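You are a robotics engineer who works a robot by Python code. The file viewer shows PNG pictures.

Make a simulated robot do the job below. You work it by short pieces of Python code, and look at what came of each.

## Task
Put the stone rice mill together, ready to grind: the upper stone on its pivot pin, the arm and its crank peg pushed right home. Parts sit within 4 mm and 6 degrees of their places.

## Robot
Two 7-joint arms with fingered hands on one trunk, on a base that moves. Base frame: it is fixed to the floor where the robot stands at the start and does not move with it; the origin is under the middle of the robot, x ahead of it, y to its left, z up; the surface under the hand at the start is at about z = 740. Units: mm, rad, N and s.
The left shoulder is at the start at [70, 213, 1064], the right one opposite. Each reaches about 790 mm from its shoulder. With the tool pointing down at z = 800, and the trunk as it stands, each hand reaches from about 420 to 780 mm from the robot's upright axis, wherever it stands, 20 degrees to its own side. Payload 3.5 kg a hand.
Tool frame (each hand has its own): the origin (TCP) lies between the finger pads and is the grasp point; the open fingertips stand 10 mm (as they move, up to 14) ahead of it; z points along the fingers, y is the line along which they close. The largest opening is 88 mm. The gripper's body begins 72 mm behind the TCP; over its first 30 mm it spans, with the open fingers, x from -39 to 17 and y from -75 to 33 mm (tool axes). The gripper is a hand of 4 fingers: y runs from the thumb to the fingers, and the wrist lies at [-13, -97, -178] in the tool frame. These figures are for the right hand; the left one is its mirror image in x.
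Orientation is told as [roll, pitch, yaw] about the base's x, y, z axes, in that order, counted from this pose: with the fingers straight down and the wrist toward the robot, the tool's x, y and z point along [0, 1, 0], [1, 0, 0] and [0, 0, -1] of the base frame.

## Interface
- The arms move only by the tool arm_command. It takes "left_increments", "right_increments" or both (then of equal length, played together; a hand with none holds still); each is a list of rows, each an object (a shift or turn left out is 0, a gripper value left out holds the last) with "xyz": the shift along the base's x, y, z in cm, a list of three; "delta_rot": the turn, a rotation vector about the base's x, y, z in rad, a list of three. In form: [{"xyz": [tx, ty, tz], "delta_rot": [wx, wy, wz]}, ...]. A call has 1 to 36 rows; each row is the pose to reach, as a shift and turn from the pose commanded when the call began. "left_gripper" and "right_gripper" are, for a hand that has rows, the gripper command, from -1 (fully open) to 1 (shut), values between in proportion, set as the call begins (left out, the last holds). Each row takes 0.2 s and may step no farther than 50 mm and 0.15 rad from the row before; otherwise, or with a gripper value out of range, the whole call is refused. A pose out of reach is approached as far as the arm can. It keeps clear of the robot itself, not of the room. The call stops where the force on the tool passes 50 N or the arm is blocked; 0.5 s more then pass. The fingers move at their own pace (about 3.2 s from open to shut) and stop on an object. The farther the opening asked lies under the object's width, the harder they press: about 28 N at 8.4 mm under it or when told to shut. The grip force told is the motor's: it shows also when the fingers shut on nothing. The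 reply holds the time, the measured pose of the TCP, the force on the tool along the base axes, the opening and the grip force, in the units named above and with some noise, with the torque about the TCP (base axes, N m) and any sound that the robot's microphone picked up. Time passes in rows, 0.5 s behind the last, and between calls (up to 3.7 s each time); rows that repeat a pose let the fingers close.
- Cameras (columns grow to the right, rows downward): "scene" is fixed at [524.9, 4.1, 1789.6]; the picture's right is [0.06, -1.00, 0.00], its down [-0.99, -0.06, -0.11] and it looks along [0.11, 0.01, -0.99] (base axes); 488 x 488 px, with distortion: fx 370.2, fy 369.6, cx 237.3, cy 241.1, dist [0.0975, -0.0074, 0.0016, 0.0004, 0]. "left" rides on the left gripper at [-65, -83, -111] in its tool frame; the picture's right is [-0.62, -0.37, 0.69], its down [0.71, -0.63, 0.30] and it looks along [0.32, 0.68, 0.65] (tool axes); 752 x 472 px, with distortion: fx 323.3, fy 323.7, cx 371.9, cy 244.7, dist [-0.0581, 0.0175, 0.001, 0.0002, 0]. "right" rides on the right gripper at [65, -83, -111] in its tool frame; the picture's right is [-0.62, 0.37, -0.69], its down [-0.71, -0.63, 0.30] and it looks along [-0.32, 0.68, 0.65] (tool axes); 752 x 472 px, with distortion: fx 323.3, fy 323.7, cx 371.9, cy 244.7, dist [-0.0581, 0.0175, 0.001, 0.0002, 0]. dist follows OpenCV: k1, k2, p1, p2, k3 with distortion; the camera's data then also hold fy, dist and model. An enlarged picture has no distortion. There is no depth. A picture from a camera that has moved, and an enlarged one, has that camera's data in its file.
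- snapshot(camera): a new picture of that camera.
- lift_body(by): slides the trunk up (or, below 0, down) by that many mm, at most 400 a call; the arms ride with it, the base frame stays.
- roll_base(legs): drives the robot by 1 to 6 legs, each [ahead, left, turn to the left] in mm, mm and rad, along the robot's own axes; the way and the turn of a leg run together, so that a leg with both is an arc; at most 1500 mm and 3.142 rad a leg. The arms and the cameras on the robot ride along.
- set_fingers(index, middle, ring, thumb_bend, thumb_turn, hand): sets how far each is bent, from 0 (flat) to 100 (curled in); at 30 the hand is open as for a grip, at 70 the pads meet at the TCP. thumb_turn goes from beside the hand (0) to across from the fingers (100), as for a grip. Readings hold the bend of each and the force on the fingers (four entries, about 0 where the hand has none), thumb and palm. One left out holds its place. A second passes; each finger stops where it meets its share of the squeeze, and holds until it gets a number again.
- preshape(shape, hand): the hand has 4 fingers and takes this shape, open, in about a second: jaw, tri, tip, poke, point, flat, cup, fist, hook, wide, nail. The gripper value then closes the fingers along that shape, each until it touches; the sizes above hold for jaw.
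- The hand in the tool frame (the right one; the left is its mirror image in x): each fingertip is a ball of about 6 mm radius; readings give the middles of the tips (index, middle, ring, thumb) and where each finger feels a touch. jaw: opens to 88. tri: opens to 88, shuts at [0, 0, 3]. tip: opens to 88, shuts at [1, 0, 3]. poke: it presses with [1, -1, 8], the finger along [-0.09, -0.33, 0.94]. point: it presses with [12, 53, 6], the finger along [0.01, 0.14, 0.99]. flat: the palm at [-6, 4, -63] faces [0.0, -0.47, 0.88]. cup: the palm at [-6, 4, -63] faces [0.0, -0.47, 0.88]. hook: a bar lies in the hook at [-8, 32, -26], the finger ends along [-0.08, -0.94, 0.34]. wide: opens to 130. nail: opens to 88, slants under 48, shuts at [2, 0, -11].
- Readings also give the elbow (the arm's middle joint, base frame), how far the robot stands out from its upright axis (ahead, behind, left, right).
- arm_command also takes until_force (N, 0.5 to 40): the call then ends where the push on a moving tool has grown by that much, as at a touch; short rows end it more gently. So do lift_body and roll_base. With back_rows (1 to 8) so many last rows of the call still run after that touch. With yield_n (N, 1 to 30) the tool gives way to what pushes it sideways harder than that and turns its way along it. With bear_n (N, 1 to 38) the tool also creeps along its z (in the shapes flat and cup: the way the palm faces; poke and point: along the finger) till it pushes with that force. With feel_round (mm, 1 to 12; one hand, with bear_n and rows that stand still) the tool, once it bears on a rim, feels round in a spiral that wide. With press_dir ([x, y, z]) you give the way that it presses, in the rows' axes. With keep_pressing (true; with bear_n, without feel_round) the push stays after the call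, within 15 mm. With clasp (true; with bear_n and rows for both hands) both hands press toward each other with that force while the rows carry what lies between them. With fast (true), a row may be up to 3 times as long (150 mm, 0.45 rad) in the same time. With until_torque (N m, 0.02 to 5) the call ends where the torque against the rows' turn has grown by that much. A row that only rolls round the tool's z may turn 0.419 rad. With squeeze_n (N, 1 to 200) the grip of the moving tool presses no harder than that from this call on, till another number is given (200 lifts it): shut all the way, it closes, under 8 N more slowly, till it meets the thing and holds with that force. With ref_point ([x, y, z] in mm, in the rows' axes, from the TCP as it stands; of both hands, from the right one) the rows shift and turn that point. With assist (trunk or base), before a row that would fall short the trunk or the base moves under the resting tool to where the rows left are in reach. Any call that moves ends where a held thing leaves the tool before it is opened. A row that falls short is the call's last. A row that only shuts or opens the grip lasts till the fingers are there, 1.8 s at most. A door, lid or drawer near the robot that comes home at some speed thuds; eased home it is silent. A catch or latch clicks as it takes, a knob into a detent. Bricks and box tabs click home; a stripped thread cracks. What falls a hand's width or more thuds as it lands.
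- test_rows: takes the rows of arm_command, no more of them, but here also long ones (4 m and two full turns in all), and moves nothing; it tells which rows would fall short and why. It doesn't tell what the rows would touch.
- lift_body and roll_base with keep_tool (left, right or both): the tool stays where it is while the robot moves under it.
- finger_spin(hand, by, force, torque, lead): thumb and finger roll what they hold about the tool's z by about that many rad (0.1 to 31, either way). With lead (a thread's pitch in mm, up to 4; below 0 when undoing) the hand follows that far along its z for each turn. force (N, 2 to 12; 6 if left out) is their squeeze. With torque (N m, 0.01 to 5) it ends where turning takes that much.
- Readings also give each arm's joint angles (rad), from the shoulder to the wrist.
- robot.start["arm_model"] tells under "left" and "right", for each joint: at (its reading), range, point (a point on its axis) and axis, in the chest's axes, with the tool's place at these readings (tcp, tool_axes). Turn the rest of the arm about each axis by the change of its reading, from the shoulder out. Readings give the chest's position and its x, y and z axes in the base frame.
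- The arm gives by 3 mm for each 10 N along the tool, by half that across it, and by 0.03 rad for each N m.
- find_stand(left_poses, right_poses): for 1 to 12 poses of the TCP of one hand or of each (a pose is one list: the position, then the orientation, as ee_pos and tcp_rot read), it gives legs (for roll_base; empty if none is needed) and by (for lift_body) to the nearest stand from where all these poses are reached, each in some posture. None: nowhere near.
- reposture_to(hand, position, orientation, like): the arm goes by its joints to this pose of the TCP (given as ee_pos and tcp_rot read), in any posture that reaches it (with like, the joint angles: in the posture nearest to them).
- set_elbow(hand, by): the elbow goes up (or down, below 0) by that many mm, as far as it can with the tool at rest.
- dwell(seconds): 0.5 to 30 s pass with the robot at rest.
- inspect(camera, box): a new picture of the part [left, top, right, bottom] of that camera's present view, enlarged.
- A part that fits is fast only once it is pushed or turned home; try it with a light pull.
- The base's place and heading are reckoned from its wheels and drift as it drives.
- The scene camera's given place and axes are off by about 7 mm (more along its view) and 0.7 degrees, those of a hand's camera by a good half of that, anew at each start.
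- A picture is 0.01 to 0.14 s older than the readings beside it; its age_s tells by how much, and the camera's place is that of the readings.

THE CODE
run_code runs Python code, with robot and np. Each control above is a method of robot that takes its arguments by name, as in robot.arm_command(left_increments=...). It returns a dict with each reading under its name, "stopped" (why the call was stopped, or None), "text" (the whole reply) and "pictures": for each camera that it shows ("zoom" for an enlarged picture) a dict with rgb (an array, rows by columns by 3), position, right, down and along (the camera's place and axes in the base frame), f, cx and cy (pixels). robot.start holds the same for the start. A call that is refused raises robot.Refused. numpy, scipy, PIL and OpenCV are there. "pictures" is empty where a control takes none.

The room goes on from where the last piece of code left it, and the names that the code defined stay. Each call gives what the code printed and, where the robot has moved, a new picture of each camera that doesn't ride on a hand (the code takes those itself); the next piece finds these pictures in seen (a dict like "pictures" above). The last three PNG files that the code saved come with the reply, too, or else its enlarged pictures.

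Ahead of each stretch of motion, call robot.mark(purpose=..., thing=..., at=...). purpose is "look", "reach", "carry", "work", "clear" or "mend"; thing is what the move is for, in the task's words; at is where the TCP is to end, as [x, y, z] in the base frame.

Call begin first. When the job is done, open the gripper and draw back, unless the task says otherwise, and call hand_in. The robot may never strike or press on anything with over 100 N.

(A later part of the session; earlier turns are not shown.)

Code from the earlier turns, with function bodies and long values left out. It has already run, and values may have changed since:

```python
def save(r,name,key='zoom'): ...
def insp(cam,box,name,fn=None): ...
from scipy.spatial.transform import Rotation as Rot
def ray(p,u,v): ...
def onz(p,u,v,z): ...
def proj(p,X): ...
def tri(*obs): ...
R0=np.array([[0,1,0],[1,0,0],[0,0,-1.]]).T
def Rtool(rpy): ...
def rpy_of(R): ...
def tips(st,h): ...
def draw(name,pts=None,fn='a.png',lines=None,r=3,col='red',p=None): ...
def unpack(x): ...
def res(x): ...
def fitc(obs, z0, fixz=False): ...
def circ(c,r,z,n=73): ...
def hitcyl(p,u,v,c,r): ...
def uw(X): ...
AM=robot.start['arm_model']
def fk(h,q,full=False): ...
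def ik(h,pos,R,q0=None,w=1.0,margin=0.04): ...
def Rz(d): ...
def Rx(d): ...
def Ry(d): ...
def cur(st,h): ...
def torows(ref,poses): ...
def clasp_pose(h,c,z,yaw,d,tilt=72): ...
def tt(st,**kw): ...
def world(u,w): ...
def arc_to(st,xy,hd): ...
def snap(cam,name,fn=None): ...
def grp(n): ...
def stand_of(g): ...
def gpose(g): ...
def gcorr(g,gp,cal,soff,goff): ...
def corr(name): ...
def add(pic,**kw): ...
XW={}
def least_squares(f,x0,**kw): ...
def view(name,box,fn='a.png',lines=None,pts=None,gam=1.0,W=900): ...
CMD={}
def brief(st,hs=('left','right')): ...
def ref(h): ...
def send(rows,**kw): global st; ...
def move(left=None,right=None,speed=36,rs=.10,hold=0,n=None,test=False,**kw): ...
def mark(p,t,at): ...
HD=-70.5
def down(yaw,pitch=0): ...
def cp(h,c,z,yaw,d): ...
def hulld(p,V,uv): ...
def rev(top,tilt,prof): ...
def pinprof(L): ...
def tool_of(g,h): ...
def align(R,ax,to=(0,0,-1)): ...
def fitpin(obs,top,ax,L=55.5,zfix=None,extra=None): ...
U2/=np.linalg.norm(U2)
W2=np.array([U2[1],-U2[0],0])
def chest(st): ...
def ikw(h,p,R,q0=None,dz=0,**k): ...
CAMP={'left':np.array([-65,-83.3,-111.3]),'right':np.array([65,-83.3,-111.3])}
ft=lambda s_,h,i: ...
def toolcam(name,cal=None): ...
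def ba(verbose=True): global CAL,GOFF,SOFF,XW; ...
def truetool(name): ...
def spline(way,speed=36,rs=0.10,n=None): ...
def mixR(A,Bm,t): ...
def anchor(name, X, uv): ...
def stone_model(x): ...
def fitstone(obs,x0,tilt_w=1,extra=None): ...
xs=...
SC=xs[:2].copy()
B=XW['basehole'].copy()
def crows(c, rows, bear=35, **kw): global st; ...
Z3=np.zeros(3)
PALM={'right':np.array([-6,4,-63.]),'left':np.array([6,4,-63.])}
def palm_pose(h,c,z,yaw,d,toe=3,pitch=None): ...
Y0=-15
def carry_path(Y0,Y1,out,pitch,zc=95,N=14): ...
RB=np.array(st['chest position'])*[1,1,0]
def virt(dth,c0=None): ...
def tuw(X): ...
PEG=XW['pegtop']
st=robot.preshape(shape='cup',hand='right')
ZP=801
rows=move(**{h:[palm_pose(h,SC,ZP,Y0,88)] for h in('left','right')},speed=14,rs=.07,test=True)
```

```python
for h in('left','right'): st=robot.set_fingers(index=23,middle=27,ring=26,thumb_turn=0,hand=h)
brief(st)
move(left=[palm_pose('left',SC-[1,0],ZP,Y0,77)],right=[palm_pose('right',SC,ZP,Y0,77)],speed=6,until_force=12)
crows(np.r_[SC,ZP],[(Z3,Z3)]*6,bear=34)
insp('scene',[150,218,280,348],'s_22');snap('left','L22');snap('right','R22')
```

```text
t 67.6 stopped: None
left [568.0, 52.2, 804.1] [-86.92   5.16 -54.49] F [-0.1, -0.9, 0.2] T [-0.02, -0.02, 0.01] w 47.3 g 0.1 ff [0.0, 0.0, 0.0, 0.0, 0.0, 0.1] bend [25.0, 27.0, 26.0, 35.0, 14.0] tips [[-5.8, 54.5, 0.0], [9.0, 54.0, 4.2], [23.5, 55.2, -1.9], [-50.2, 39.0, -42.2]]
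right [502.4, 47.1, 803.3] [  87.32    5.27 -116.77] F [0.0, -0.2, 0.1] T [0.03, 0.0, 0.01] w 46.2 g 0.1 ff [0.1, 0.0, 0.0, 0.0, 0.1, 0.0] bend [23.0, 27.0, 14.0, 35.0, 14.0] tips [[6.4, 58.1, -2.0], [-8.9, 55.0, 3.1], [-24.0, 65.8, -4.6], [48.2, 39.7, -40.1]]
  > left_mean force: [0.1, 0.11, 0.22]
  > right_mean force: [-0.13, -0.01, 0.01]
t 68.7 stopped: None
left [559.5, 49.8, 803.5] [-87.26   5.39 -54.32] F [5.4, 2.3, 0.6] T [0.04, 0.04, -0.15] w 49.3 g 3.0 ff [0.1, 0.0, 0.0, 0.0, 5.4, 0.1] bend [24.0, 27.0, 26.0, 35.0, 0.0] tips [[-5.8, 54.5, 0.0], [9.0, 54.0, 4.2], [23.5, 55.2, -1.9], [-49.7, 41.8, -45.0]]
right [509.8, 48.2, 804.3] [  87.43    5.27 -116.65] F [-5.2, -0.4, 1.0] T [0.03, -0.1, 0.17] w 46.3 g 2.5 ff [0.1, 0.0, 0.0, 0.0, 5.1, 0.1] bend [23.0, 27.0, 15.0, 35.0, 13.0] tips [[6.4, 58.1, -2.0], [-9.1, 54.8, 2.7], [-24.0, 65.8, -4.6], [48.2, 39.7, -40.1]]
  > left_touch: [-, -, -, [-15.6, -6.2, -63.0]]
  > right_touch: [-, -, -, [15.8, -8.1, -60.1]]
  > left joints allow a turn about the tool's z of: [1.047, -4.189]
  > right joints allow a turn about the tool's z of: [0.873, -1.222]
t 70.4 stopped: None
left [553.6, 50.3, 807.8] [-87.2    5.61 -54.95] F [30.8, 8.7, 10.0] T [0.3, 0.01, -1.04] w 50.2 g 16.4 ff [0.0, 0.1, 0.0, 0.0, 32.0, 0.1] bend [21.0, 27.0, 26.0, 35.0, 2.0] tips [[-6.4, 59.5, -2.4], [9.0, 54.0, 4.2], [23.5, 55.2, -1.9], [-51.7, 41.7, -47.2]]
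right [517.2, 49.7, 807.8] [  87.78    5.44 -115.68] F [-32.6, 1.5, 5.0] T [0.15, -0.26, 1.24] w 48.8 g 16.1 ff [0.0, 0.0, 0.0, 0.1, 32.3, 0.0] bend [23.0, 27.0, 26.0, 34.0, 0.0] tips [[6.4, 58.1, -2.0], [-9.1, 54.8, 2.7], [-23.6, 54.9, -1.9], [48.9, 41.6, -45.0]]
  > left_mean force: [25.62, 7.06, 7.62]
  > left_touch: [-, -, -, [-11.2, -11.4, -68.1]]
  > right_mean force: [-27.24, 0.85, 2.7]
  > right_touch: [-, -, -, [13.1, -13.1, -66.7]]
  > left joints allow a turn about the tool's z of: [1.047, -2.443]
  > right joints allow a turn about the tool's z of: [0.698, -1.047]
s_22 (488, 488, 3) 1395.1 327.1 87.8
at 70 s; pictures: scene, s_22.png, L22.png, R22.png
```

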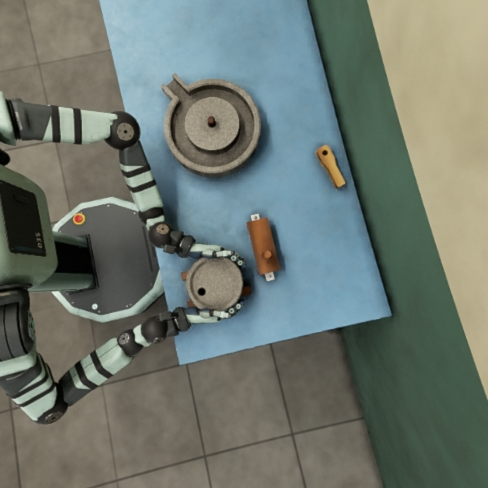

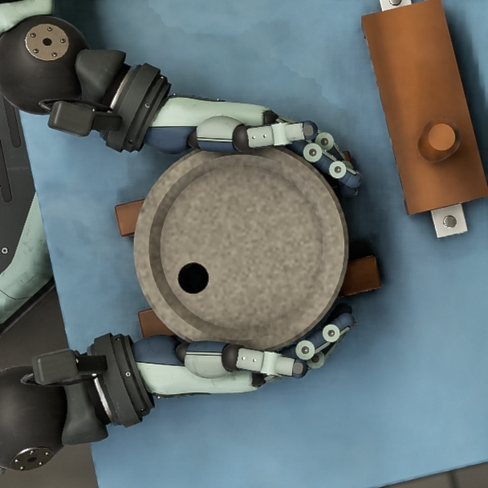

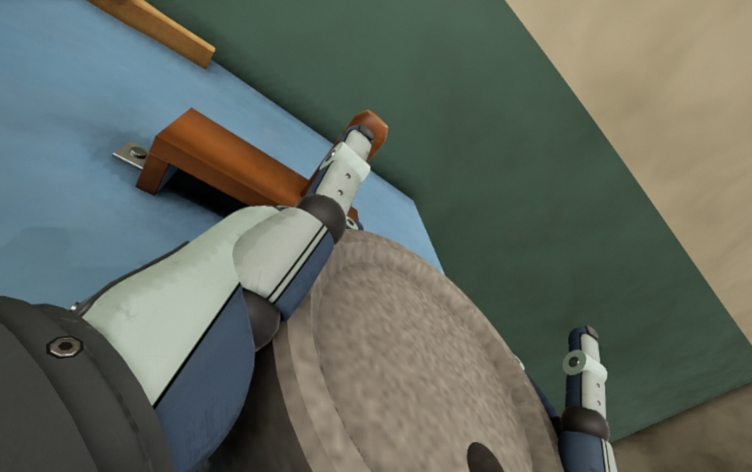

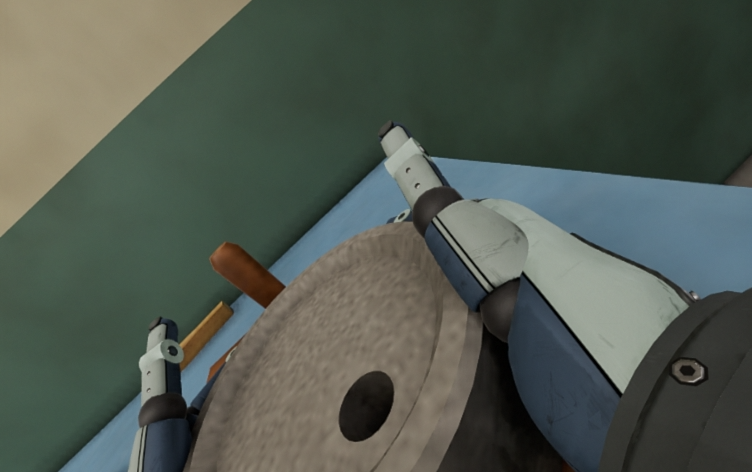

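```python
fw=Rz(HD+Y0)@[1,0,0]
d=-8*fw+[0,0,9]
crows(np.r_[SC,ZP],[(Z3,Z3)]*5+[(d*t,Z3) for t in(.35,.8,1)],bear=1)
crows(np.r_[SC,ZP],[(Z3,Z3)]*7,bear=34)
insp('scene',[150,218,280,348],'s_23');snap('left','L23');snap('right','R23')
```

```text
t 72.5 stopped: None
left [555.8, 58.0, 813.7] [-86.97   5.39 -54.37] F [0.0, 0.4, 1.0] T [-0.01, 0.02, 0.02] w 46.9 g 0.0 ff [0.0, 0.0, 0.0, 0.2, 0.1, 0.0] bend [23.0, 27.0, 26.0, 35.0, 9.0] tips [[-6.8, 57.8, -1.8], [9.0, 54.0, 4.2], [23.5, 55.2, -1.9], [-48.9, 40.7, -41.2]]
right [512.7, 55.5, 813.2] [  87.2     5.33 -116.77] F [0.7, 0.0, -1.0] T [0.0, 0.0, -0.02] w 47.1 g 0.1 ff [0.0, 0.0, 0.1, 0.0, 0.0, 0.0] bend [23.0, 27.0, 26.0, 33.0, 2.0] tips [[6.4, 58.1, -2.0], [-9.1, 54.8, 2.7], [-23.6, 54.9, -1.9], [50.3, 39.9, -42.0]]
  > left joints allow a turn about the tool's z of: [1.222, -2.618]
  > right joints allow a turn about the tool's z of: [1.047, -1.396]
t 74.2 stopped: None
left [555.3, 54.9, 814.5] [-87.03   5.33 -53.29] F [27.4, 1.6, 3.3] T [0.1, 0.01, -0.12] w 47.0 g 14.9 ff [19.4, 0.0, 0.6, 0.0, 7.1, 1.9] bend [25.0, 27.0, 27.0, 35.0, 12.0] tips [[-6.2, 55.9, -0.9], [9.0, 54.0, 4.2], [23.2, 54.2, -0.7], [-48.9, 40.7, -41.2]]
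right [525.0, 54.4, 814.9] [  86.86    5.21 -117.74] F [-35.3, -1.9, 1.6] T [0.17, 0.11, 0.32] w 49.6 g 18.4 ff [8.6, 2.0, 5.5, 0.1, 12.0, 9.3] bend [26.0, 27.0, 26.0, 34.0, 0.0] tips [[6.4, 55.6, -0.6], [-9.1, 54.8, 2.7], [-22.8, 55.5, -2.8], [50.3, 43.2, -46.6]]
  > left_mean force: [19.82, 1.59, 2.47]
  > left_touch: [[-6.9, 34.4, -40.4], -, [24.5, 49.0, -0.8], [-4.6, -15.6, -69.7]]
  > right_mean force: [-22.78, -1.18, 1.47]
  > right_touch: [[7.5, 43.1, -29.4], [-8.9, 50.9, 3.1], [-24.9, 35.8, -42.9], [4.5, -15.7, -72.6]]
  > left joints allow a turn about the tool's z of: [1.047, -2.618]
  > right joints allow a turn about the tool's z of: [0.698, -1.222]
s_23 (488, 488, 3) 1395.1 327.1 87.8
at 74 s; pictures: scene, s_23.png, L23.png, R23.png
```

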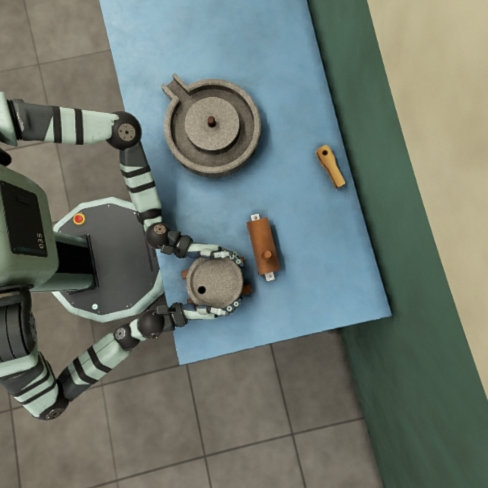

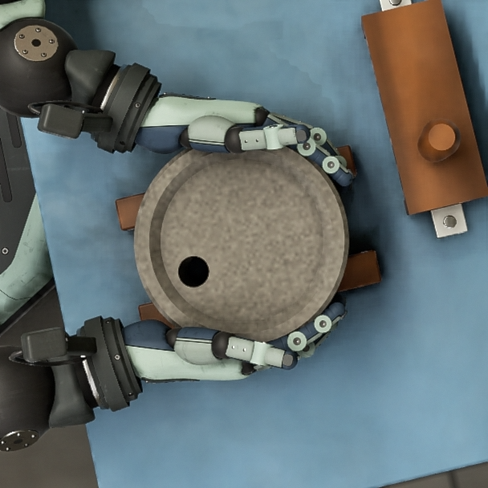

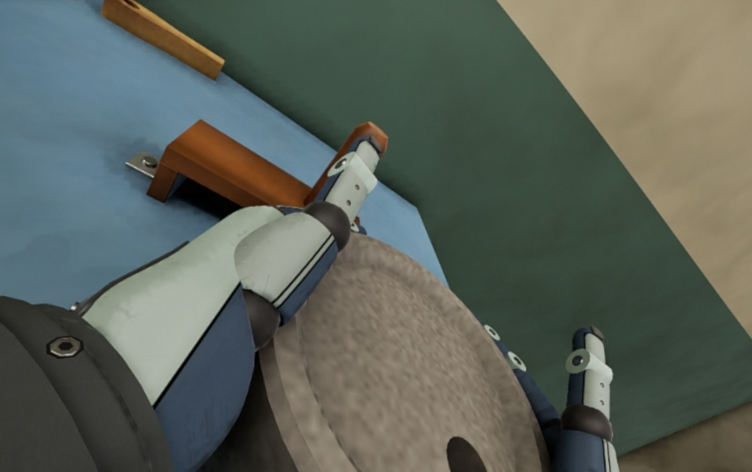

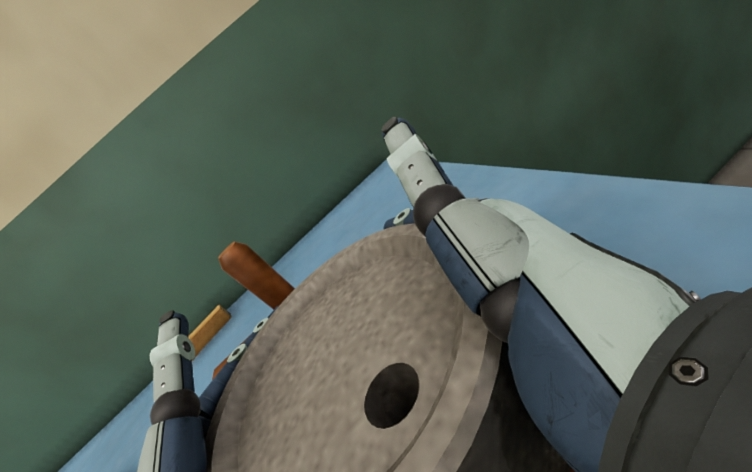

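```python
SC=SC+[4.3,0]
mark('carry','upper stone',palm_pose('right',B,862,30,72)[0])
crows(np.r_[SC,ZP],[([0,0,z],Z3) for z in (0,3,7,11,14,14,14,14)],bear=38)
snap('left','L24');snap('right','R24')
```

```text
t 76.3 stopped: stopped in row 8 (left hand): the held thing left the tool; the commanded pose is now the measured one
left [545.6, 56.6, 858.5] [-86.86   5.04 -54.66] F [-0.2, -0.6, -0.1] T [0.02, 0.02, 0.01] w 50.2 g 0.2 ff [0.0, 0.1, 0.1, 0.0, 0.1, 0.1] bend [24.0, 27.0, 27.0, 35.0, 2.0] tips [[-6.9, 58.2, -1.5], [9.0, 54.0, 4.2], [23.2, 54.2, -0.7], [-50.0, 42.9, -47.4]]
right [545.4, 57.8, 858.9] [  87.32    5.16 -116.77] F [-0.1, -0.1, 0.8] T [-0.02, 0.04, -0.02] w 49.9 g 0.0 ff [0.0, 0.1, 0.0, 0.0, 0.0, 0.0] bend [25.0, 27.0, 27.0, 33.0, 0.0] tips [[5.6, 55.1, 0.3], [-8.9, 55.1, 2.9], [-22.8, 53.6, -1.1], [50.6, 42.0, -46.5]]
  > left_mean force: [12.4, -0.44, -2.01]
  > right_mean force: [-9.43, -0.88, -0.71]
  > left joints allow a turn about the tool's z of: [1.571, -2.793]
  > right joints allow a turn about the tool's z of: [0.349, -1.396]
  > stopped in row 8 (left hand): the held thing left the tool; the commanded pose is now the measured one
at 76 s; pictures: scene, L24.png, R24.png
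```

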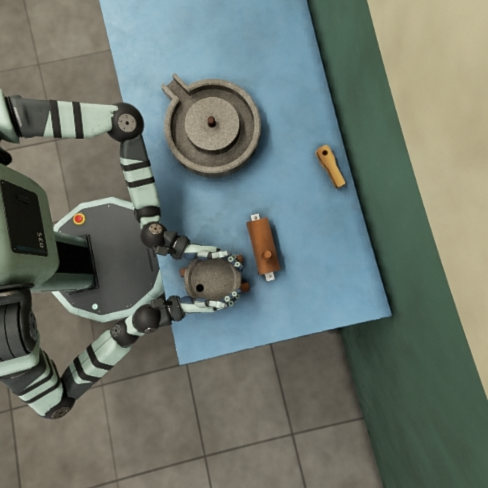

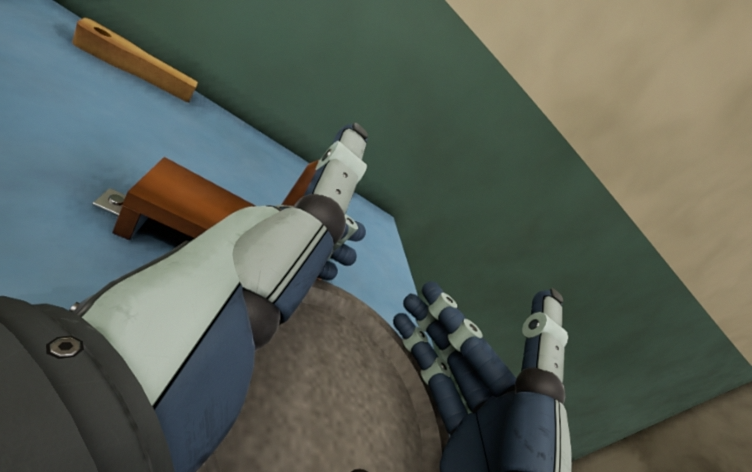

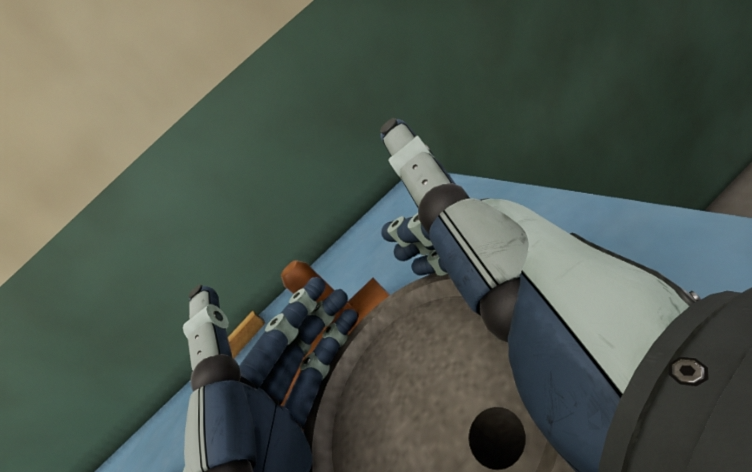

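```python
print(st['text']);insp('scene',[150,218,280,348],'s_24')
view('L24',[150,150,650,472],lines=stone_model(xs)[0]);view('R24',[150,150,650,472],lines=stone_model(xs)[0],fn='b.png')
```

```text
time_s: 76.3
left_ee_pos: [545.6, 56.6, 858.5]
left_tcp_rot: [-1.516, 0.088, -0.954]
left_wrist_force: [-0.2, -0.6, -0.1]
left_mean force: [12.4, -0.44, -2.01]
left_torque: [0.02, 0.02, 0.01]
left_gripper_width: 50.2
left_grasp_force: 0.2
left_shape: fingers
left_bend: [24.0, 27.0, 27.0, 35.0, 2.0]
left_finger forces: [0.0, 0.1, 0.1, 0.0, 0.1, 0.1]
left_fingertips: [[-6.9, 58.2, -1.5], [9.0, 54.0, 4.2], [23.2, 54.2, -0.7], [-50.0, 42.9, -47.4]]
left_joint angles: [1.199, 0.066, 1.11, 1.639, -0.812, 0.867, -0.48]
left_elbow: [887.0, 327.8, 944.8]
right_ee_pos: [545.4, 57.8, 858.9]
right_tcp_rot: [1.524, 0.09, -2.038]
right_wrist_force: [-0.1, -0.1, 0.8]
right_mean force: [-9.43, -0.88, -0.71]
right_torque: [-0.02, 0.04, -0.02]
right_gripper_width: 49.9
right_grasp_force: 0.0
right_shape: fingers
right_bend: [25.0, 27.0, 27.0, 33.0, 0.0]
right_finger forces: [0.0, 0.1, 0.0, 0.0, 0.0, 0.0]
right_fingertips: [[5.6, 55.1, 0.3], [-8.9, 55.1, 2.9], [-22.8, 53.6, -1.1], [50.6, 42.0, -46.5]]
right_joint angles: [2.841, 2.457, -0.25, 2.285, -0.309, 0.445, -1.072]
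right_elbow: [220.6, 426.6, 832.8]
left joints allow a turn about the tool's z of: [1.571, -2.793]
right joints allow a turn about the tool's z of: [0.349, -1.396]
trunk travel left (down, up): [-628.0, 212.0]
robot x, y, heading: [577.9, 580.3, -1.229]
stands out: [548.0, 265.0, 278.0, 469.0]
chest position: [578.7, 579.6, 1063.9]
chest axes: [[0.3316, -0.9434, -0.0023], [0.9434, 0.3316, 0.0011], [-0.0003, -0.0025, 1.0]]
stopped in row 8 (left hand): the held thing left the tool; the commanded pose is now the measured one
s_24 (488, 488, 3) 1395.1 327.1 87.8
at 76 s; pictures: s_24.png, a.png, b.png
```

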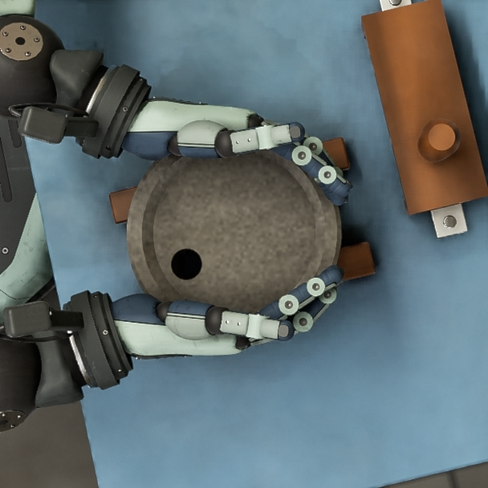

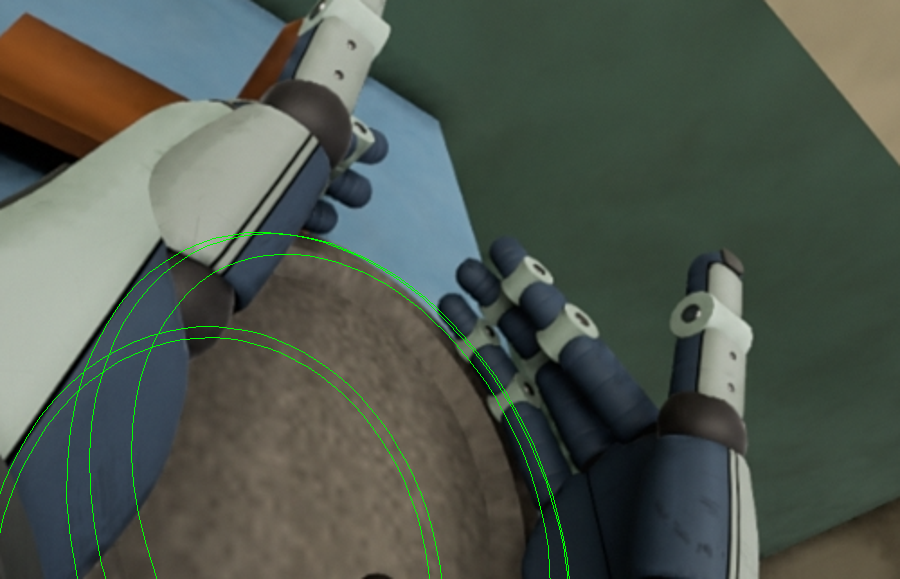

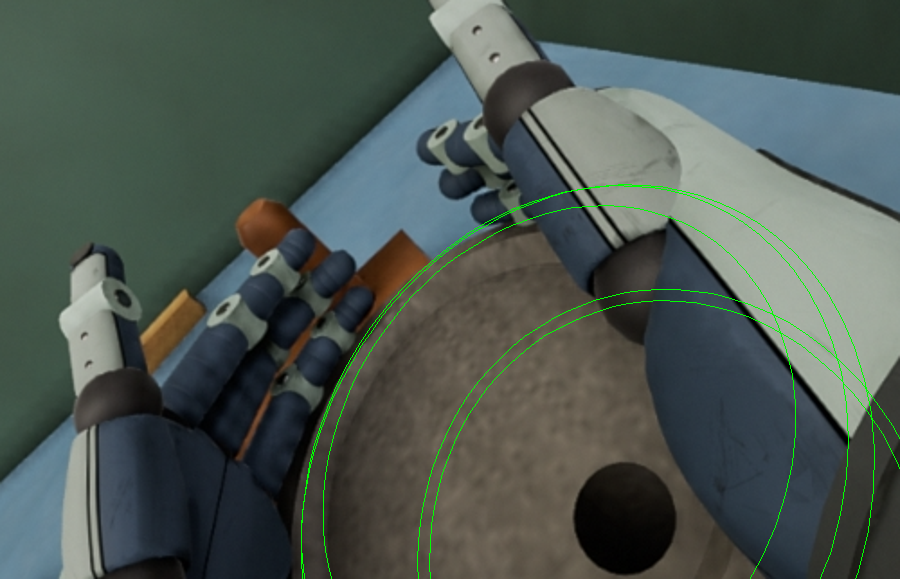

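```python
c0=onz(corr('s_21'),192.3,277.7,814.5);c1=onz(corr('s_24'),186,264.3,814.5);print(c1-c0)
SC=xs[:2]+(c1-c0)[:2];print(SC)
def palm_pose(h,c,z,yaw,d,toe=9,pitch=6,sup=10,back=12):
    s=1 if h=='left' else -1
    Z=Rz(HD+yaw+s*toe);R=Z@Ry(pitch)@Rx(-s*sup)@Rz(s*28.1)@Rx(-s*90)@R0
    return np.r_[np.array(c)[:2],z]+Z@[-back,s*75.5,0]+Rz(HD+yaw)@[0,s*(d-75.5),0]-R@PALM[h],R
ZP=801;Y0=-13
for h in('left','right'):
    p,R=palm_pose(h,SC,ZP,Y0,75.5);print(h,Rz(-HD-Y0)@R@[0,-.47,.88],Rz(-HD-Y0)@(p-np.r_[SC,0]),Rz(-HD-Y0)@(p+R@CAMP[h]-np.r_[SC,0]))
for dh in (0,12):
    kw={h:[palm_pose(h,SC,860,Y0,92,sup=4),palm_pose(h,SC,ZP,Y0,86),palm_pose(h,SC,ZP,Y0,64),palm_pose(h,SC,ZP+50,Y0+dh/2,64),palm_pose(h,SC,ZP+100,Y0+dh,64)]+[palm_pose(h,SC+d,ZP+85,Y0+dh,64) for d in([20,0],[0,20],[-20,0],[0,-20])]+[palm_pose(h,SC,ZP+45,Y0+dh,64)] for h in('left','right')}
    print(dh,tt(st,**kw))
view('R24',[150,150,650,472],lines=stone_model(np.r_[SC,xs[2:]])[0])
```

```text
[8.69 5.59 0.  ]
[541.95  80.13]
left [ 0.17 -0.97  0.17] [ 12.35  22.16 814.07] [-116.62   71.94  880.71]
right [0.17 0.97 0.17] [ 12.35 -22.16 814.07] [-116.62  -71.94  880.71]
0 every row is in reach
12 every row is in reach
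at 76 s; pictures: scene, a.png
```

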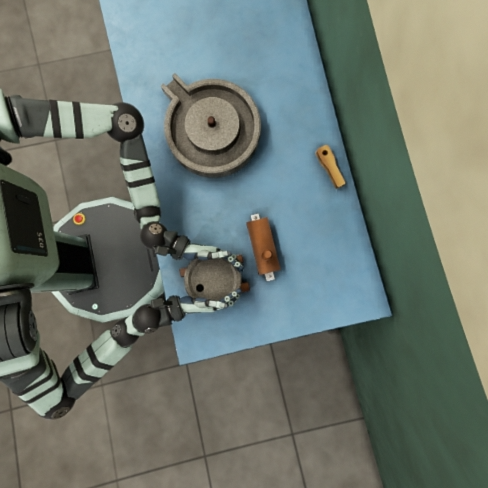

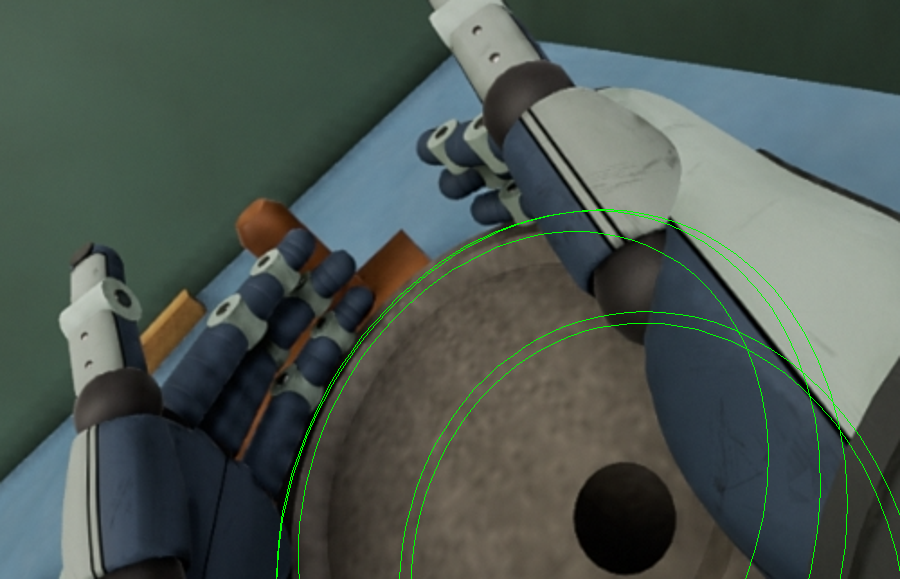

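```python
CMD['left']=CMD['right']=None
mark('mend','upper stone',palm_pose('right',SC,ZP,Y0,75)[0])
HH=('left','right')
move(**{h:[palm_pose(h,SC,858,Y0,90,sup=3,toe=7),palm_pose(h,SC,830,Y0,93,sup=8),palm_pose(h,SC,ZP,Y0,87)] for h in HH},speed=16,rs=.07)
move(**{h:[palm_pose(h,SC,ZP,Y0,69)] for h in HH},speed=3.5,hold=2,until_force=36)
insp('scene',[150,218,280,348],'s_25');snap('left','L25');snap('right','R25')
```

```text
t 79.0 stopped: stopped in row 7 (left hand): the arm was blocked (forearm on something outside); the commanded pose is now the measured one
left [582.0, 72.7, 851.7] [-95.11   9.17 -46.7 ] F [0.8, 0.1, -0.2] T [-0.01, 0.0, 0.03] w 50.2 g 0.2 ff [0.0, 0.0, 0.0, 0.1, 0.1, 0.1] bend [24.0, 27.0, 26.0, 35.0, 2.0] tips [[-6.9, 58.2, -1.5], [9.0, 54.0, 4.2], [23.9, 55.1, -1.5], [-50.0, 42.9, -47.4]]
right [505.9, 64.7, 836.9] [  94.37    8.94 -120.38] F [0.5, 0.6, 0.4] T [0.02, 0.0, 0.0] w 49.7 g 0.2 ff [0.0, 0.0, 0.1, 0.0, 0.0, 0.0] bend [24.0, 27.0, 26.0, 33.0, 0.0] tips [[5.8, 56.4, -1.3], [-8.9, 55.1, 2.9], [-23.3, 55.8, -1.0], [50.6, 42.0, -46.5]]
  > left joints allow a turn about the tool's z of: [2.618, -4.363]
  > right joints allow a turn about the tool's z of: [1.745, -1.571]
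  > the left forearm leant on something, up to 20 N
  > stops so far: 1
  > stopped in row 7 (left hand): the arm was blocked (forearm on something outside); the commanded pose is now the measured one
t 82.0 stopped: stopped in row 9 (left hand): the arm was blocked (forearm on something outside); the commanded pose is now the measured one
left [574.2, 70.4, 855.0] [-96.09   9.22 -46.7 ] F [0.3, -0.9, -0.4] T [0.02, 0.01, -0.01] w 50.2 g 0.1 ff [0.1, 0.0, 0.0, 0.0, 0.0, 0.1] bend [24.0, 27.0, 26.0, 35.0, 2.0] tips [[-6.9, 58.2, -1.5], [9.0, 54.0, 4.2], [23.9, 55.1, -1.5], [-50.0, 42.9, -47.4]]
right [514.5, 65.6, 827.7] [  95.05    9.4  -120.38] F [-1.3, -0.3, 0.6] T [0.01, 0.04, -0.01] w 49.7 g 0.0 ff [0.1, 0.0, 0.0, 0.0, 0.0, 0.1] bend [25.0, 27.0, 26.0, 33.0, 0.0] tips [[6.3, 55.3, -0.2], [-9.1, 53.7, 3.0], [-23.3, 55.8, -1.0], [50.6, 42.0, -46.5]]
  > left joints allow a turn about the tool's z of: [1.571, -4.363]
  > right joints allow a turn about the tool's z of: [1.571, -1.222]
  > the left forearm leant on something, up to 53 N
  > hardest press of base, trunk or arm so far: 52 N
  > stops so far: 2
  > stopped in row 9 (left hand): the arm was blocked (forearm on something outside); the commanded pose is now the measured one
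s_25 (488, 488, 3) 1395.1 327.1 87.8
at 82 s; hardest press of base, trunk or arm so far: 52 N; pictures: scene, s_25.png, L25.png, R25.png
```

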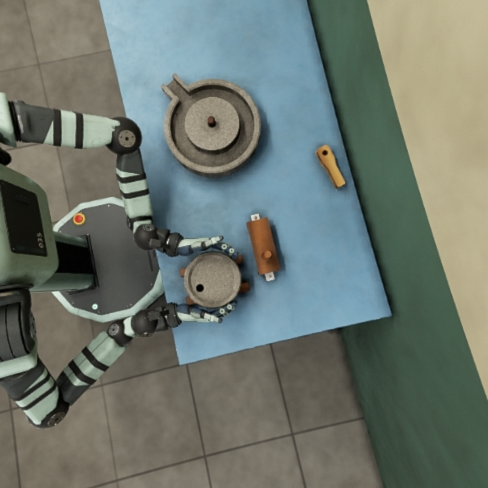

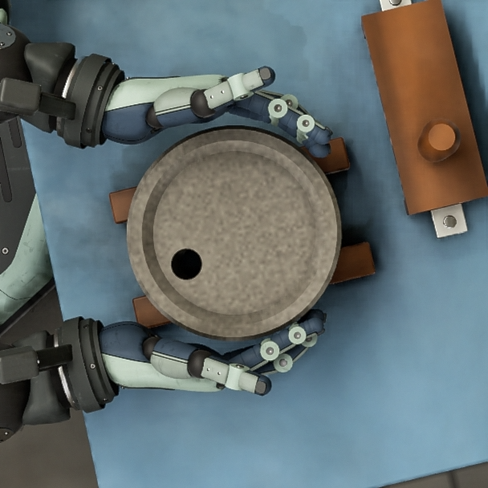

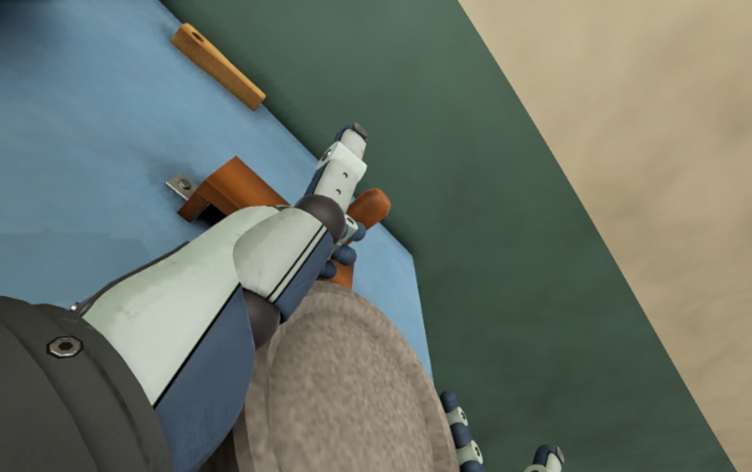

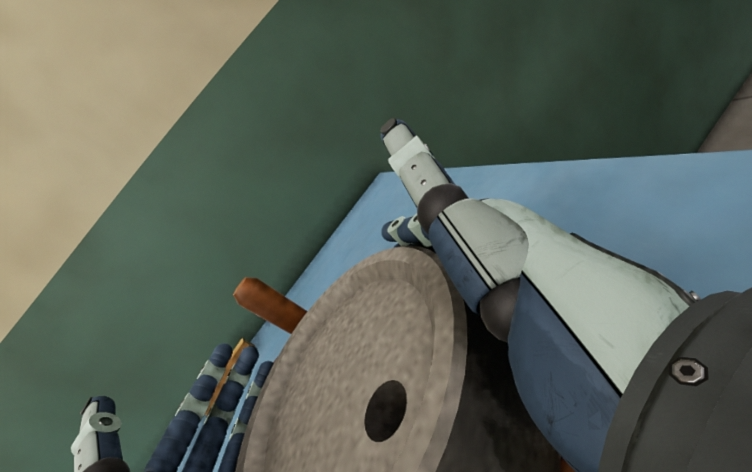

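```python
def links(st,h,q=None):
    c,M=chest(st);p,R,pts=fk(h,q if q is not None else st[h+'_joint angles'],True);return c+pts@M.T,c+M@p
for h in HH:
    pts,p=links(st,h);print(h,st[h+'_joint angles'],p,st[h+'_ee_pos'],st[h+'_elbow'])
    for q in pts: print('  ',tuw(q),q[2].round())
print(st['chest position'],st['trunk travel left (down, up)'])
insp('scene',[90,110,240,260],'s_25b');insp('scene',[110,195,192,277],'s_25c')
```

```text
left [1.094, 0.003, 1.014, 1.574, -1.246, 0.901, -0.625] [573.89  70.63 855.2 ] [574.2, 70.4, 855.0] [863.9, 338.5, 917.2]
   [ 556.64 -238.82] 1065.0
   [ 624.13 -238.  ] 1065.0
   [ 623.53 -159.29] 1025.0
   [597.45  17.06] 916.0
   [409.87 -13.48] 799.0
   [353.82   6.97] 839.0
   [326.82  54.91] 839.0
right [2.782, 2.393, -0.401, 2.173, -0.585, 0.227, -0.956] [514.26  67.24 827.02] [514.5, 65.6, 827.7] [202.1, 432.4, 850.1]
   [ 265.88 -242.42] 1065.0
   [ 198.39 -243.25] 1065.0
   [ 138.42 -266.72] 1004.0
   [   6.76 -299.28] 845.0
   [ 130.69 -118.58] 801.0
   [140.34 -48.18] 814.0
   [142.52   6.78] 813.0
[579.5, 579.9, 1064.6] [-629.0, 211.0]
s_25b (488, 488, 3) 1213.2 477.3 425.9
s_25c (488, 488, 3) 2205.9 753.7 274.5
at 82 s; hardest press of base, trunk or arm so far: 52 N; pictures: s_25b.png, s_25c.png
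```

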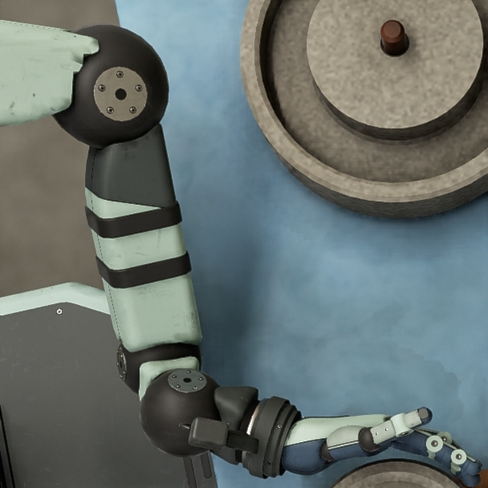

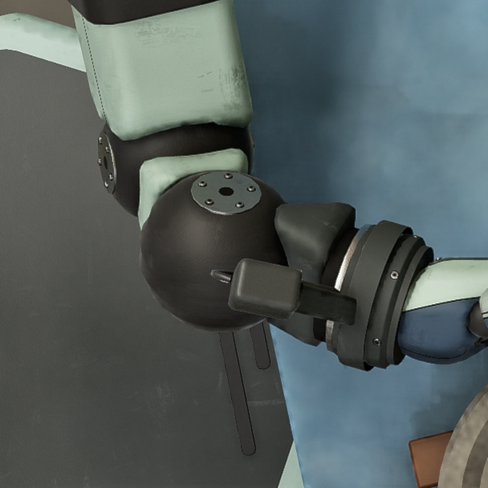

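```python
def ik_elbow(h,p,R,ez,q0=None):
    c,M=chest(st);pos=M.T@(p-c);Rr=M.T@R;rg=np.array(AM[h]['range']);q0=np.array(st[h+'_joint angles'] if q0 is None else q0)
    def f(q):
        a,Q,pts=fk(h,q,True);return np.r_[a-pos,300*Rot.from_matrix(Q@Rr.T).as_rotvec(),.1*((c+M@pts[3])[2]-ez)]
    s=least_squares(f,np.clip(q0,rg[:,0]+.03,rg[:,1]-.03),bounds=(rg[:,0]+.02,rg[:,1]-.02),max_nfev=60);return s.x,np.linalg.norm(s.fun[:6])
def rep(h,pose,ezs):
    out=[]
    for ez in ezs:
        q,e=ik_elbow(h,*pose,ez);pts,_=links(st,h,q);out.append('el%d: j5 z%d w%d, j6 z%d q5 %.2f e%.0f'%(pts[3][2],pts[4][2],tuw(pts[4])[1],pts[5][2],q[4],e))
    return ' | '.join(out)
print('earlier ok',rep('left',palm_pose('left',xs[:2],801,-15,75,toe=3,pitch=6,sup=0,back=0),(890,920,950)))
print('touched',rep('left',palm_pose('left',SC,815,-13,88),(890,920,950)))
for y0,toe,pitch,sup in [(-13,9,14,10),(-22,6,14,8),(-26,6,14,8),(-22,6,18,8),(-28,6,18,8)]:
    print(y0,toe,pitch,sup)
    print('  L',rep('left',palm_pose('left',SC,803,y0,80,toe,pitch,sup),(880,920,960)))
    print('  R',rep('right',palm_pose('right',SC,803,y0,80,toe,pitch,sup),(820,850,890)))
    for dh in (0,15,22):
        pp=lambda h,c,z,y,d:palm_pose(h,c,z,y,d,toe,pitch,sup)
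        kw={h:[pp(h,SC,840,y0,92),pp(h,SC,ZP,y0,86),pp(h,SC,ZP,y0,64),pp(h,SC,ZP+50,y0+dh/2,64),pp(h,SC,ZP+100,y0+dh,64)]+[pp(h,SC+d,ZP+85,y0+dh,64) for d in([20,0],[0,20],[-20,0],[0,-20])]+[pp(h,SC,ZP+45,y0+dh,64)] for h in HH}
        print('   ',dh,tt(st,**kw)[:130])
```

```text
earlier ok el890: j5 z789 w13, j6 z809 q5 -0.80 e0 | el920: j5 z792 w23, j6 z809 q5 -0.85 e0 | el949: j5 z799 w33, j6 z809 q5 -0.88 e0
touched el890: j5 z776 w-21, j6 z814 q5 -1.20 e0 | el920: j5 z777 w-9, j6 z814 q5 -1.27 e0 | el949: j5 z782 w2, j6 z814 q5 -1.32 e0
-13 9 14 10
  L el880: j5 z789 w-22, j6 z822 q5 -1.01 e0 | el919: j5 z793 w-8, j6 z822 q5 -1.06 e0 | el960: j5 z804 w6, j6 z822 q5 -1.03 e0
  R el825: j5 z809 w-114, j6 z822 q5 -0.33 e0 | el849: j5 z808 w-113, j6 z822 q5 -0.55 e0 | el874: j5 z807 w-112, j6 z822 q5 -0.74 e0
    0 every row is in reach
    15 every row is in reach
    22 every row is in reach
-22 6 14 8
  L el880: j5 z807 w13, j6 z824 q5 -0.61 e0 | el920: j5 z811 w22, j6 z824 q5 -0.70 e0 | el960: j5 z818 w33, j6 z824 q5 -0.77 e0
  R el821: j5 z806 w-119, j6 z824 q5 -0.57 e0 | el849: j5 z804 w-118, j6 z824 q5 -0.85 e0 | el852: j5 z804 w-119, j6 z824 q5 -0.87 e1
    0 right hand would fall short: row 6 (row 6: joint 1, 2 at its end (1 is at the shoulder); short by 9.0 mm and 0.0 rad; another post
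    15 every row is in reach
    22 every row is in reach
-26 6 14 8
  L el880: j5 z812 w25, j6 z824 q5 -0.50 e0 | el920: j5 z815 w33, j6 z824 q5 -0.61 e0 | el960: j5 z821 w43, j6 z824 q5 -0.70 e0
  R el820: j5 z804 w-121, j6 z824 q5 -0.79 e0 | el835: j5 z802 w-121, j6 z824 q5 -0.95 e0 | el836: j5 z802 w-121, j6 z824 q5 -0.95 e1
    0 right hand would fall short: row 5, 6, 9 (row 5: joint 1, 2 at its end (1 is at the shoulder); short by 21.0 mm and 0.0 rad; anoth
    15 every row is in reach
    22 every row is in reach
-22 6 18 8
  L el880: j5 z819 w17, j6 z833 q5 -0.50 e0 | el920: j5 z824 w26, j6 z833 q5 -0.57 e0 | el960: j5 z832 w35, j6 z833 q5 -0.62 e0
  R el821: j5 z814 w-117, j6 z833 q5 -0.51 e0 | el850: j5 z813 w-116, j6 z833 q5 -0.77 e0 | el856: j5 z813 w-116, j6 z834 q5 -0.82 e1
    0 right hand would fall short: row 6 (row 6: joint 1, 2, 4 at its end (1 is at the shoulder); short by 17.0 mm and 0.0 rad; another 
    15 every row is in reach
    22 every row is in reach
-28 6 18 8
  L el880: j5 z826 w36, j6 z833 q5 -0.33 e0 | el919: j5 z831 w43, j6 z833 q5 -0.44 e0 | el960: j5 z836 w50, j6 z833 q5 -0.53 e0
  R el819: j5 z810 w-119, j6 z833 q5 -0.88 e0 | el828: j5 z810 w-119, j6 z833 q5 -0.97 e0 | el829: j5 z810 w-120, j6 z833 q5 -0.97 e1
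    0 right hand would fall short: row 5, 6, 7, 9 (row 5: joint 1, 2 at its end (1 is at the shoulder); short by 51.0 mm and 0.0 rad; an
    15 every row is in reach
    22 every row is in reach
at 82 s; hardest press of base, trunk or arm so far: 52 N; pictures: scene
```

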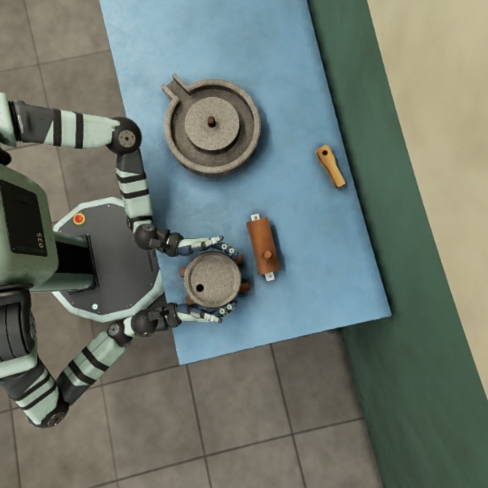

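```python
Y0=-20;ZP=802
pp=lambda h,c,z,y,d:palm_pose(h,c,z,y,d,6,15,8,12)
mark('mend','upper stone',pp('right',SC,ZP,Y0,75)[0])
CMD['left']=CMD['right']=None
move(left=[pp('left',SC,832,Y0,92),pp('left',SC,ZP,Y0,87)],right=[pp('right',SC,814,Y0,91),pp('right',SC,ZP,Y0,87)],speed=10,rs=.05)
for h in HH: pts,_=links(st,h);print(h,pts[3:,2].round())
insp('scene',[150,218,280,348],'s_26')
```

```text
t 84.5 stopped: None
left [572.6, 62.9, 809.7] [-90.07  16.84 -55.06] F [-0.6, 0.1, 0.7] T [0.02, 0.02, -0.04] w 50.2 g 0.1 ff [0.0, 0.0, 0.1, 0.1, 0.0, 0.0] bend [24.0, 27.0, 26.0, 35.0, 2.0] tips [[-6.9, 58.2, -1.5], [9.0, 54.0, 4.2], [23.9, 55.1, -1.5], [-50.0, 42.9, -47.4]]
right [508.8, 65.2, 808.1] [  89.9    16.84 -125.42] F [0.7, -0.4, 0.7] T [-0.01, 0.01, 0.0] w 49.5 g 0.0 ff [0.1, 0.0, 0.0, 0.0, 0.0, 0.0] bend [24.0, 27.0, 26.0, 33.0, 0.0] tips [[6.0, 56.1, -0.4], [-9.1, 53.7, 3.0], [-23.4, 55.4, -3.4], [50.6, 42.0, -46.5]]
  > left joints allow a turn about the tool's z of: [1.222, -4.538]
  > right joints allow a turn about the tool's z of: [0.524, -1.92]
  > hardest press of base, trunk or arm so far: 52 N
  > stops so far: 2
left [927. 811. 825. 815.]
right [842. 809. 824. 815.]
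s_26 (488, 488, 3) 1395.1 327.1 87.8
at 84 s; hardest press of base, trunk or arm so far: 52 N; pictures: scene, s_26.png
```

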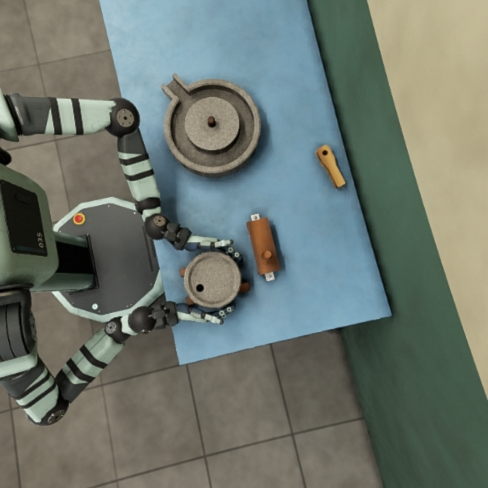

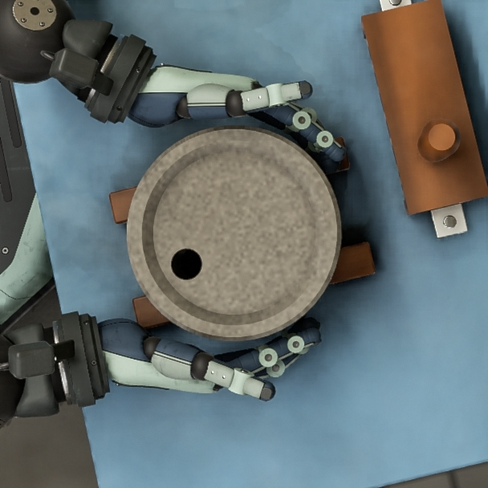

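```python
move(**{h:[pp(h,SC,ZP,Y0,68)] for h in HH},speed=4,hold=2,until_force=36)
insp('scene',[150,218,280,348],'s_27');snap('left','L27');snap('right','R27')
```

```text
t 86.3 stopped: None
left [563.4, 60.6, 808.9] [-89.32  16.04 -54.09] F [16.0, -1.6, 3.0] T [-0.18, -0.48, 0.23] w 50.9 g 8.1 ff [0.1, 2.3, 9.7, 0.0, 4.9, 0.0] bend [24.0, 28.0, 25.0, 35.0, 0.0] tips [[-6.9, 58.2, -1.5], [9.8, 53.5, 4.0], [24.1, 56.8, -1.9], [-50.0, 42.9, -47.4]]
right [519.5, 62.4, 807.1] [  89.5    16.27 -126.45] F [-17.4, -4.2, -0.2] T [-0.07, 0.35, -0.08] w 47.9 g 9.4 ff [2.0, 2.6, 8.7, 0.1, 5.8, 0.0] bend [24.0, 27.0, 25.0, 34.0, 7.0] tips [[6.7, 55.9, -1.5], [-10.3, 53.8, 3.1], [-23.8, 55.6, -1.9], [50.9, 39.6, -42.3]]
  > left_mean force: [14.87, -2.22, 2.01]
  > left_touch: [-, [10.8, 48.6, 3.8], [25.0, 52.6, -2.4], [-13.5, -6.9, -64.4]]
  > right_mean force: [-16.76, -3.47, 0.62]
  > right_touch: [[5.8, 35.5, -29.9], [-10.7, 50.2, 3.6], [-26.6, 52.8, -2.8], [12.9, -12.8, -65.0]]
  > left joints allow a turn about the tool's z of: [1.222, -4.014]
  > right joints allow a turn about the tool's z of: [0.349, -1.571]
  > hardest press of base, trunk or arm so far: 52 N
  > stops so far: 2
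s_27 (488, 488, 3) 1395.1 327.1 87.8
at 86 s; hardest press of base, trunk or arm so far: 52 N; pictures: scene, s_27.png, L27.png, R27.png
```

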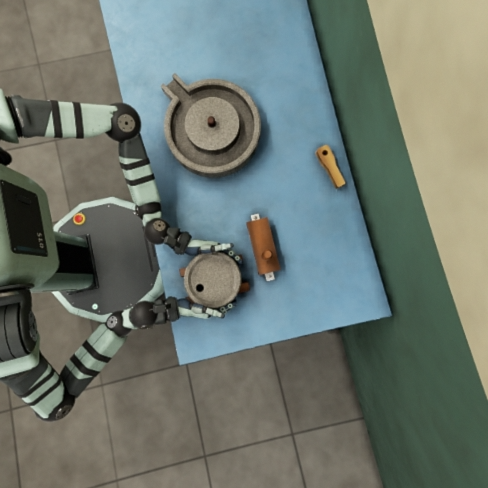

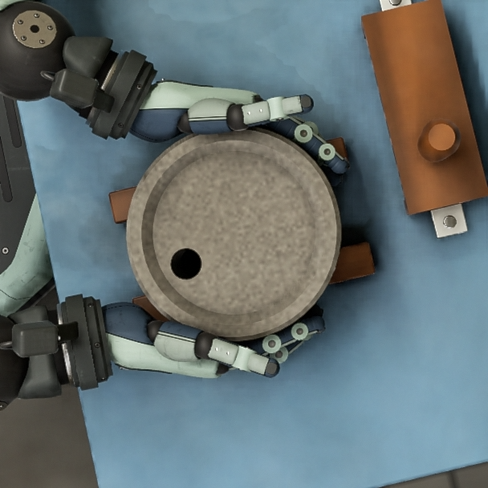

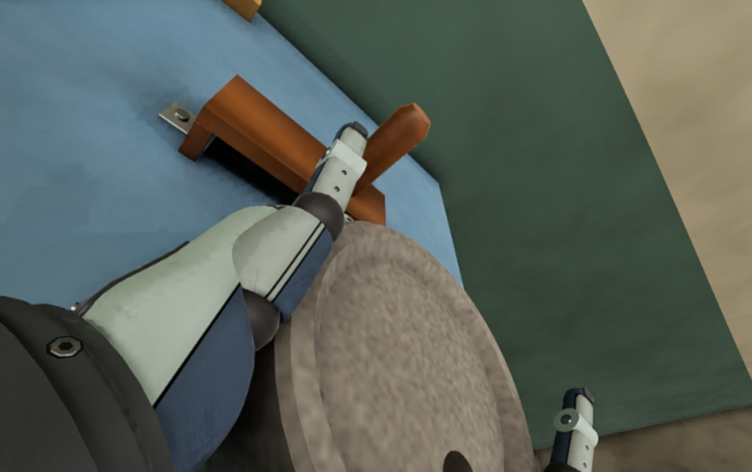

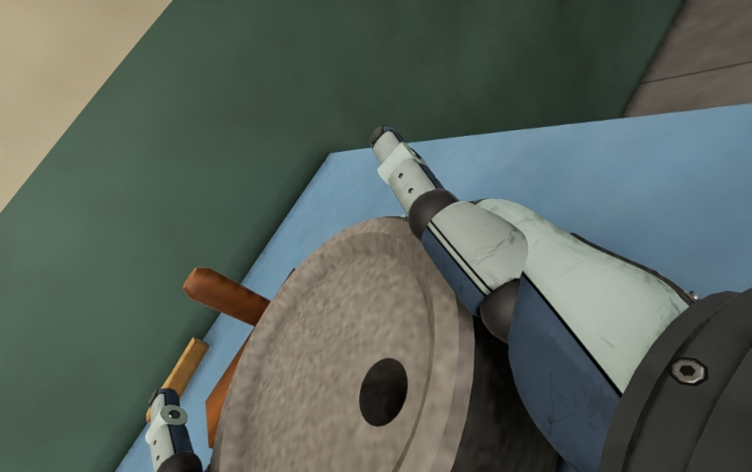

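```python
for h in HH: st=robot.set_fingers(index=22,middle=23,ring=19,thumb_bend=0,hand=h)
brief(st)
for d in (60,54,48,44): print(d,tt(st,**{h:[pp(h,SC,ZP,Y0,d+9)] for h in HH}))
snap('left','L28')
```

```text
t 88.9 stopped: None
left [561.4, 61.2, 807.6] [-89.61  16.44 -55.06] F [10.9, -3.0, 0.7] T [-0.04, -0.22, -0.17] w 129.4 g 7.6 ff [8.3, 0.0, 1.9, 0.1, 0.1, 3.7] bend [21.0, 23.0, 12.0, 12.0, 8.0] tips [[-5.3, 58.8, -2.1], [9.5, 59.9, 2.6], [23.8, 70.6, -10.9], [-89.9, -34.1, -72.8]]
right [523.6, 63.6, 806.7] [  89.27   16.44 -125.99] F [-9.6, -0.3, 1.5] T [0.0, 0.37, 0.12] w 120.4 g 5.7 ff [1.3, 0.0, 6.1, 0.0, 0.1, 2.8] bend [24.0, 23.0, 19.0, 35.0, 7.0] tips [[6.5, 58.2, -2.0], [-9.2, 59.7, 2.3], [-24.1, 63.8, -4.4], [91.5, -22.5, -71.1]]
  > left_mean force: [11.66, -2.51, 2.06]
  > left_touch: [[-6.6, 37.7, -34.2], -, [28.6, 74.5, -8.7], -]
  > right_mean force: [-11.94, -1.35, 1.99]
  > right_touch: [[7.3, 35.4, -36.9], -, [-26.8, 36.6, -45.4], -]
  > hardest press of base, trunk or arm so far: 52 N
  > stops so far: 2
60 every row is in reach
54 every row is in reach
48 every row is in reach
44 every row is in reach
at 89 s; hardest press of base, trunk or arm so far: 52 N; pictures: scene, L28.png
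```

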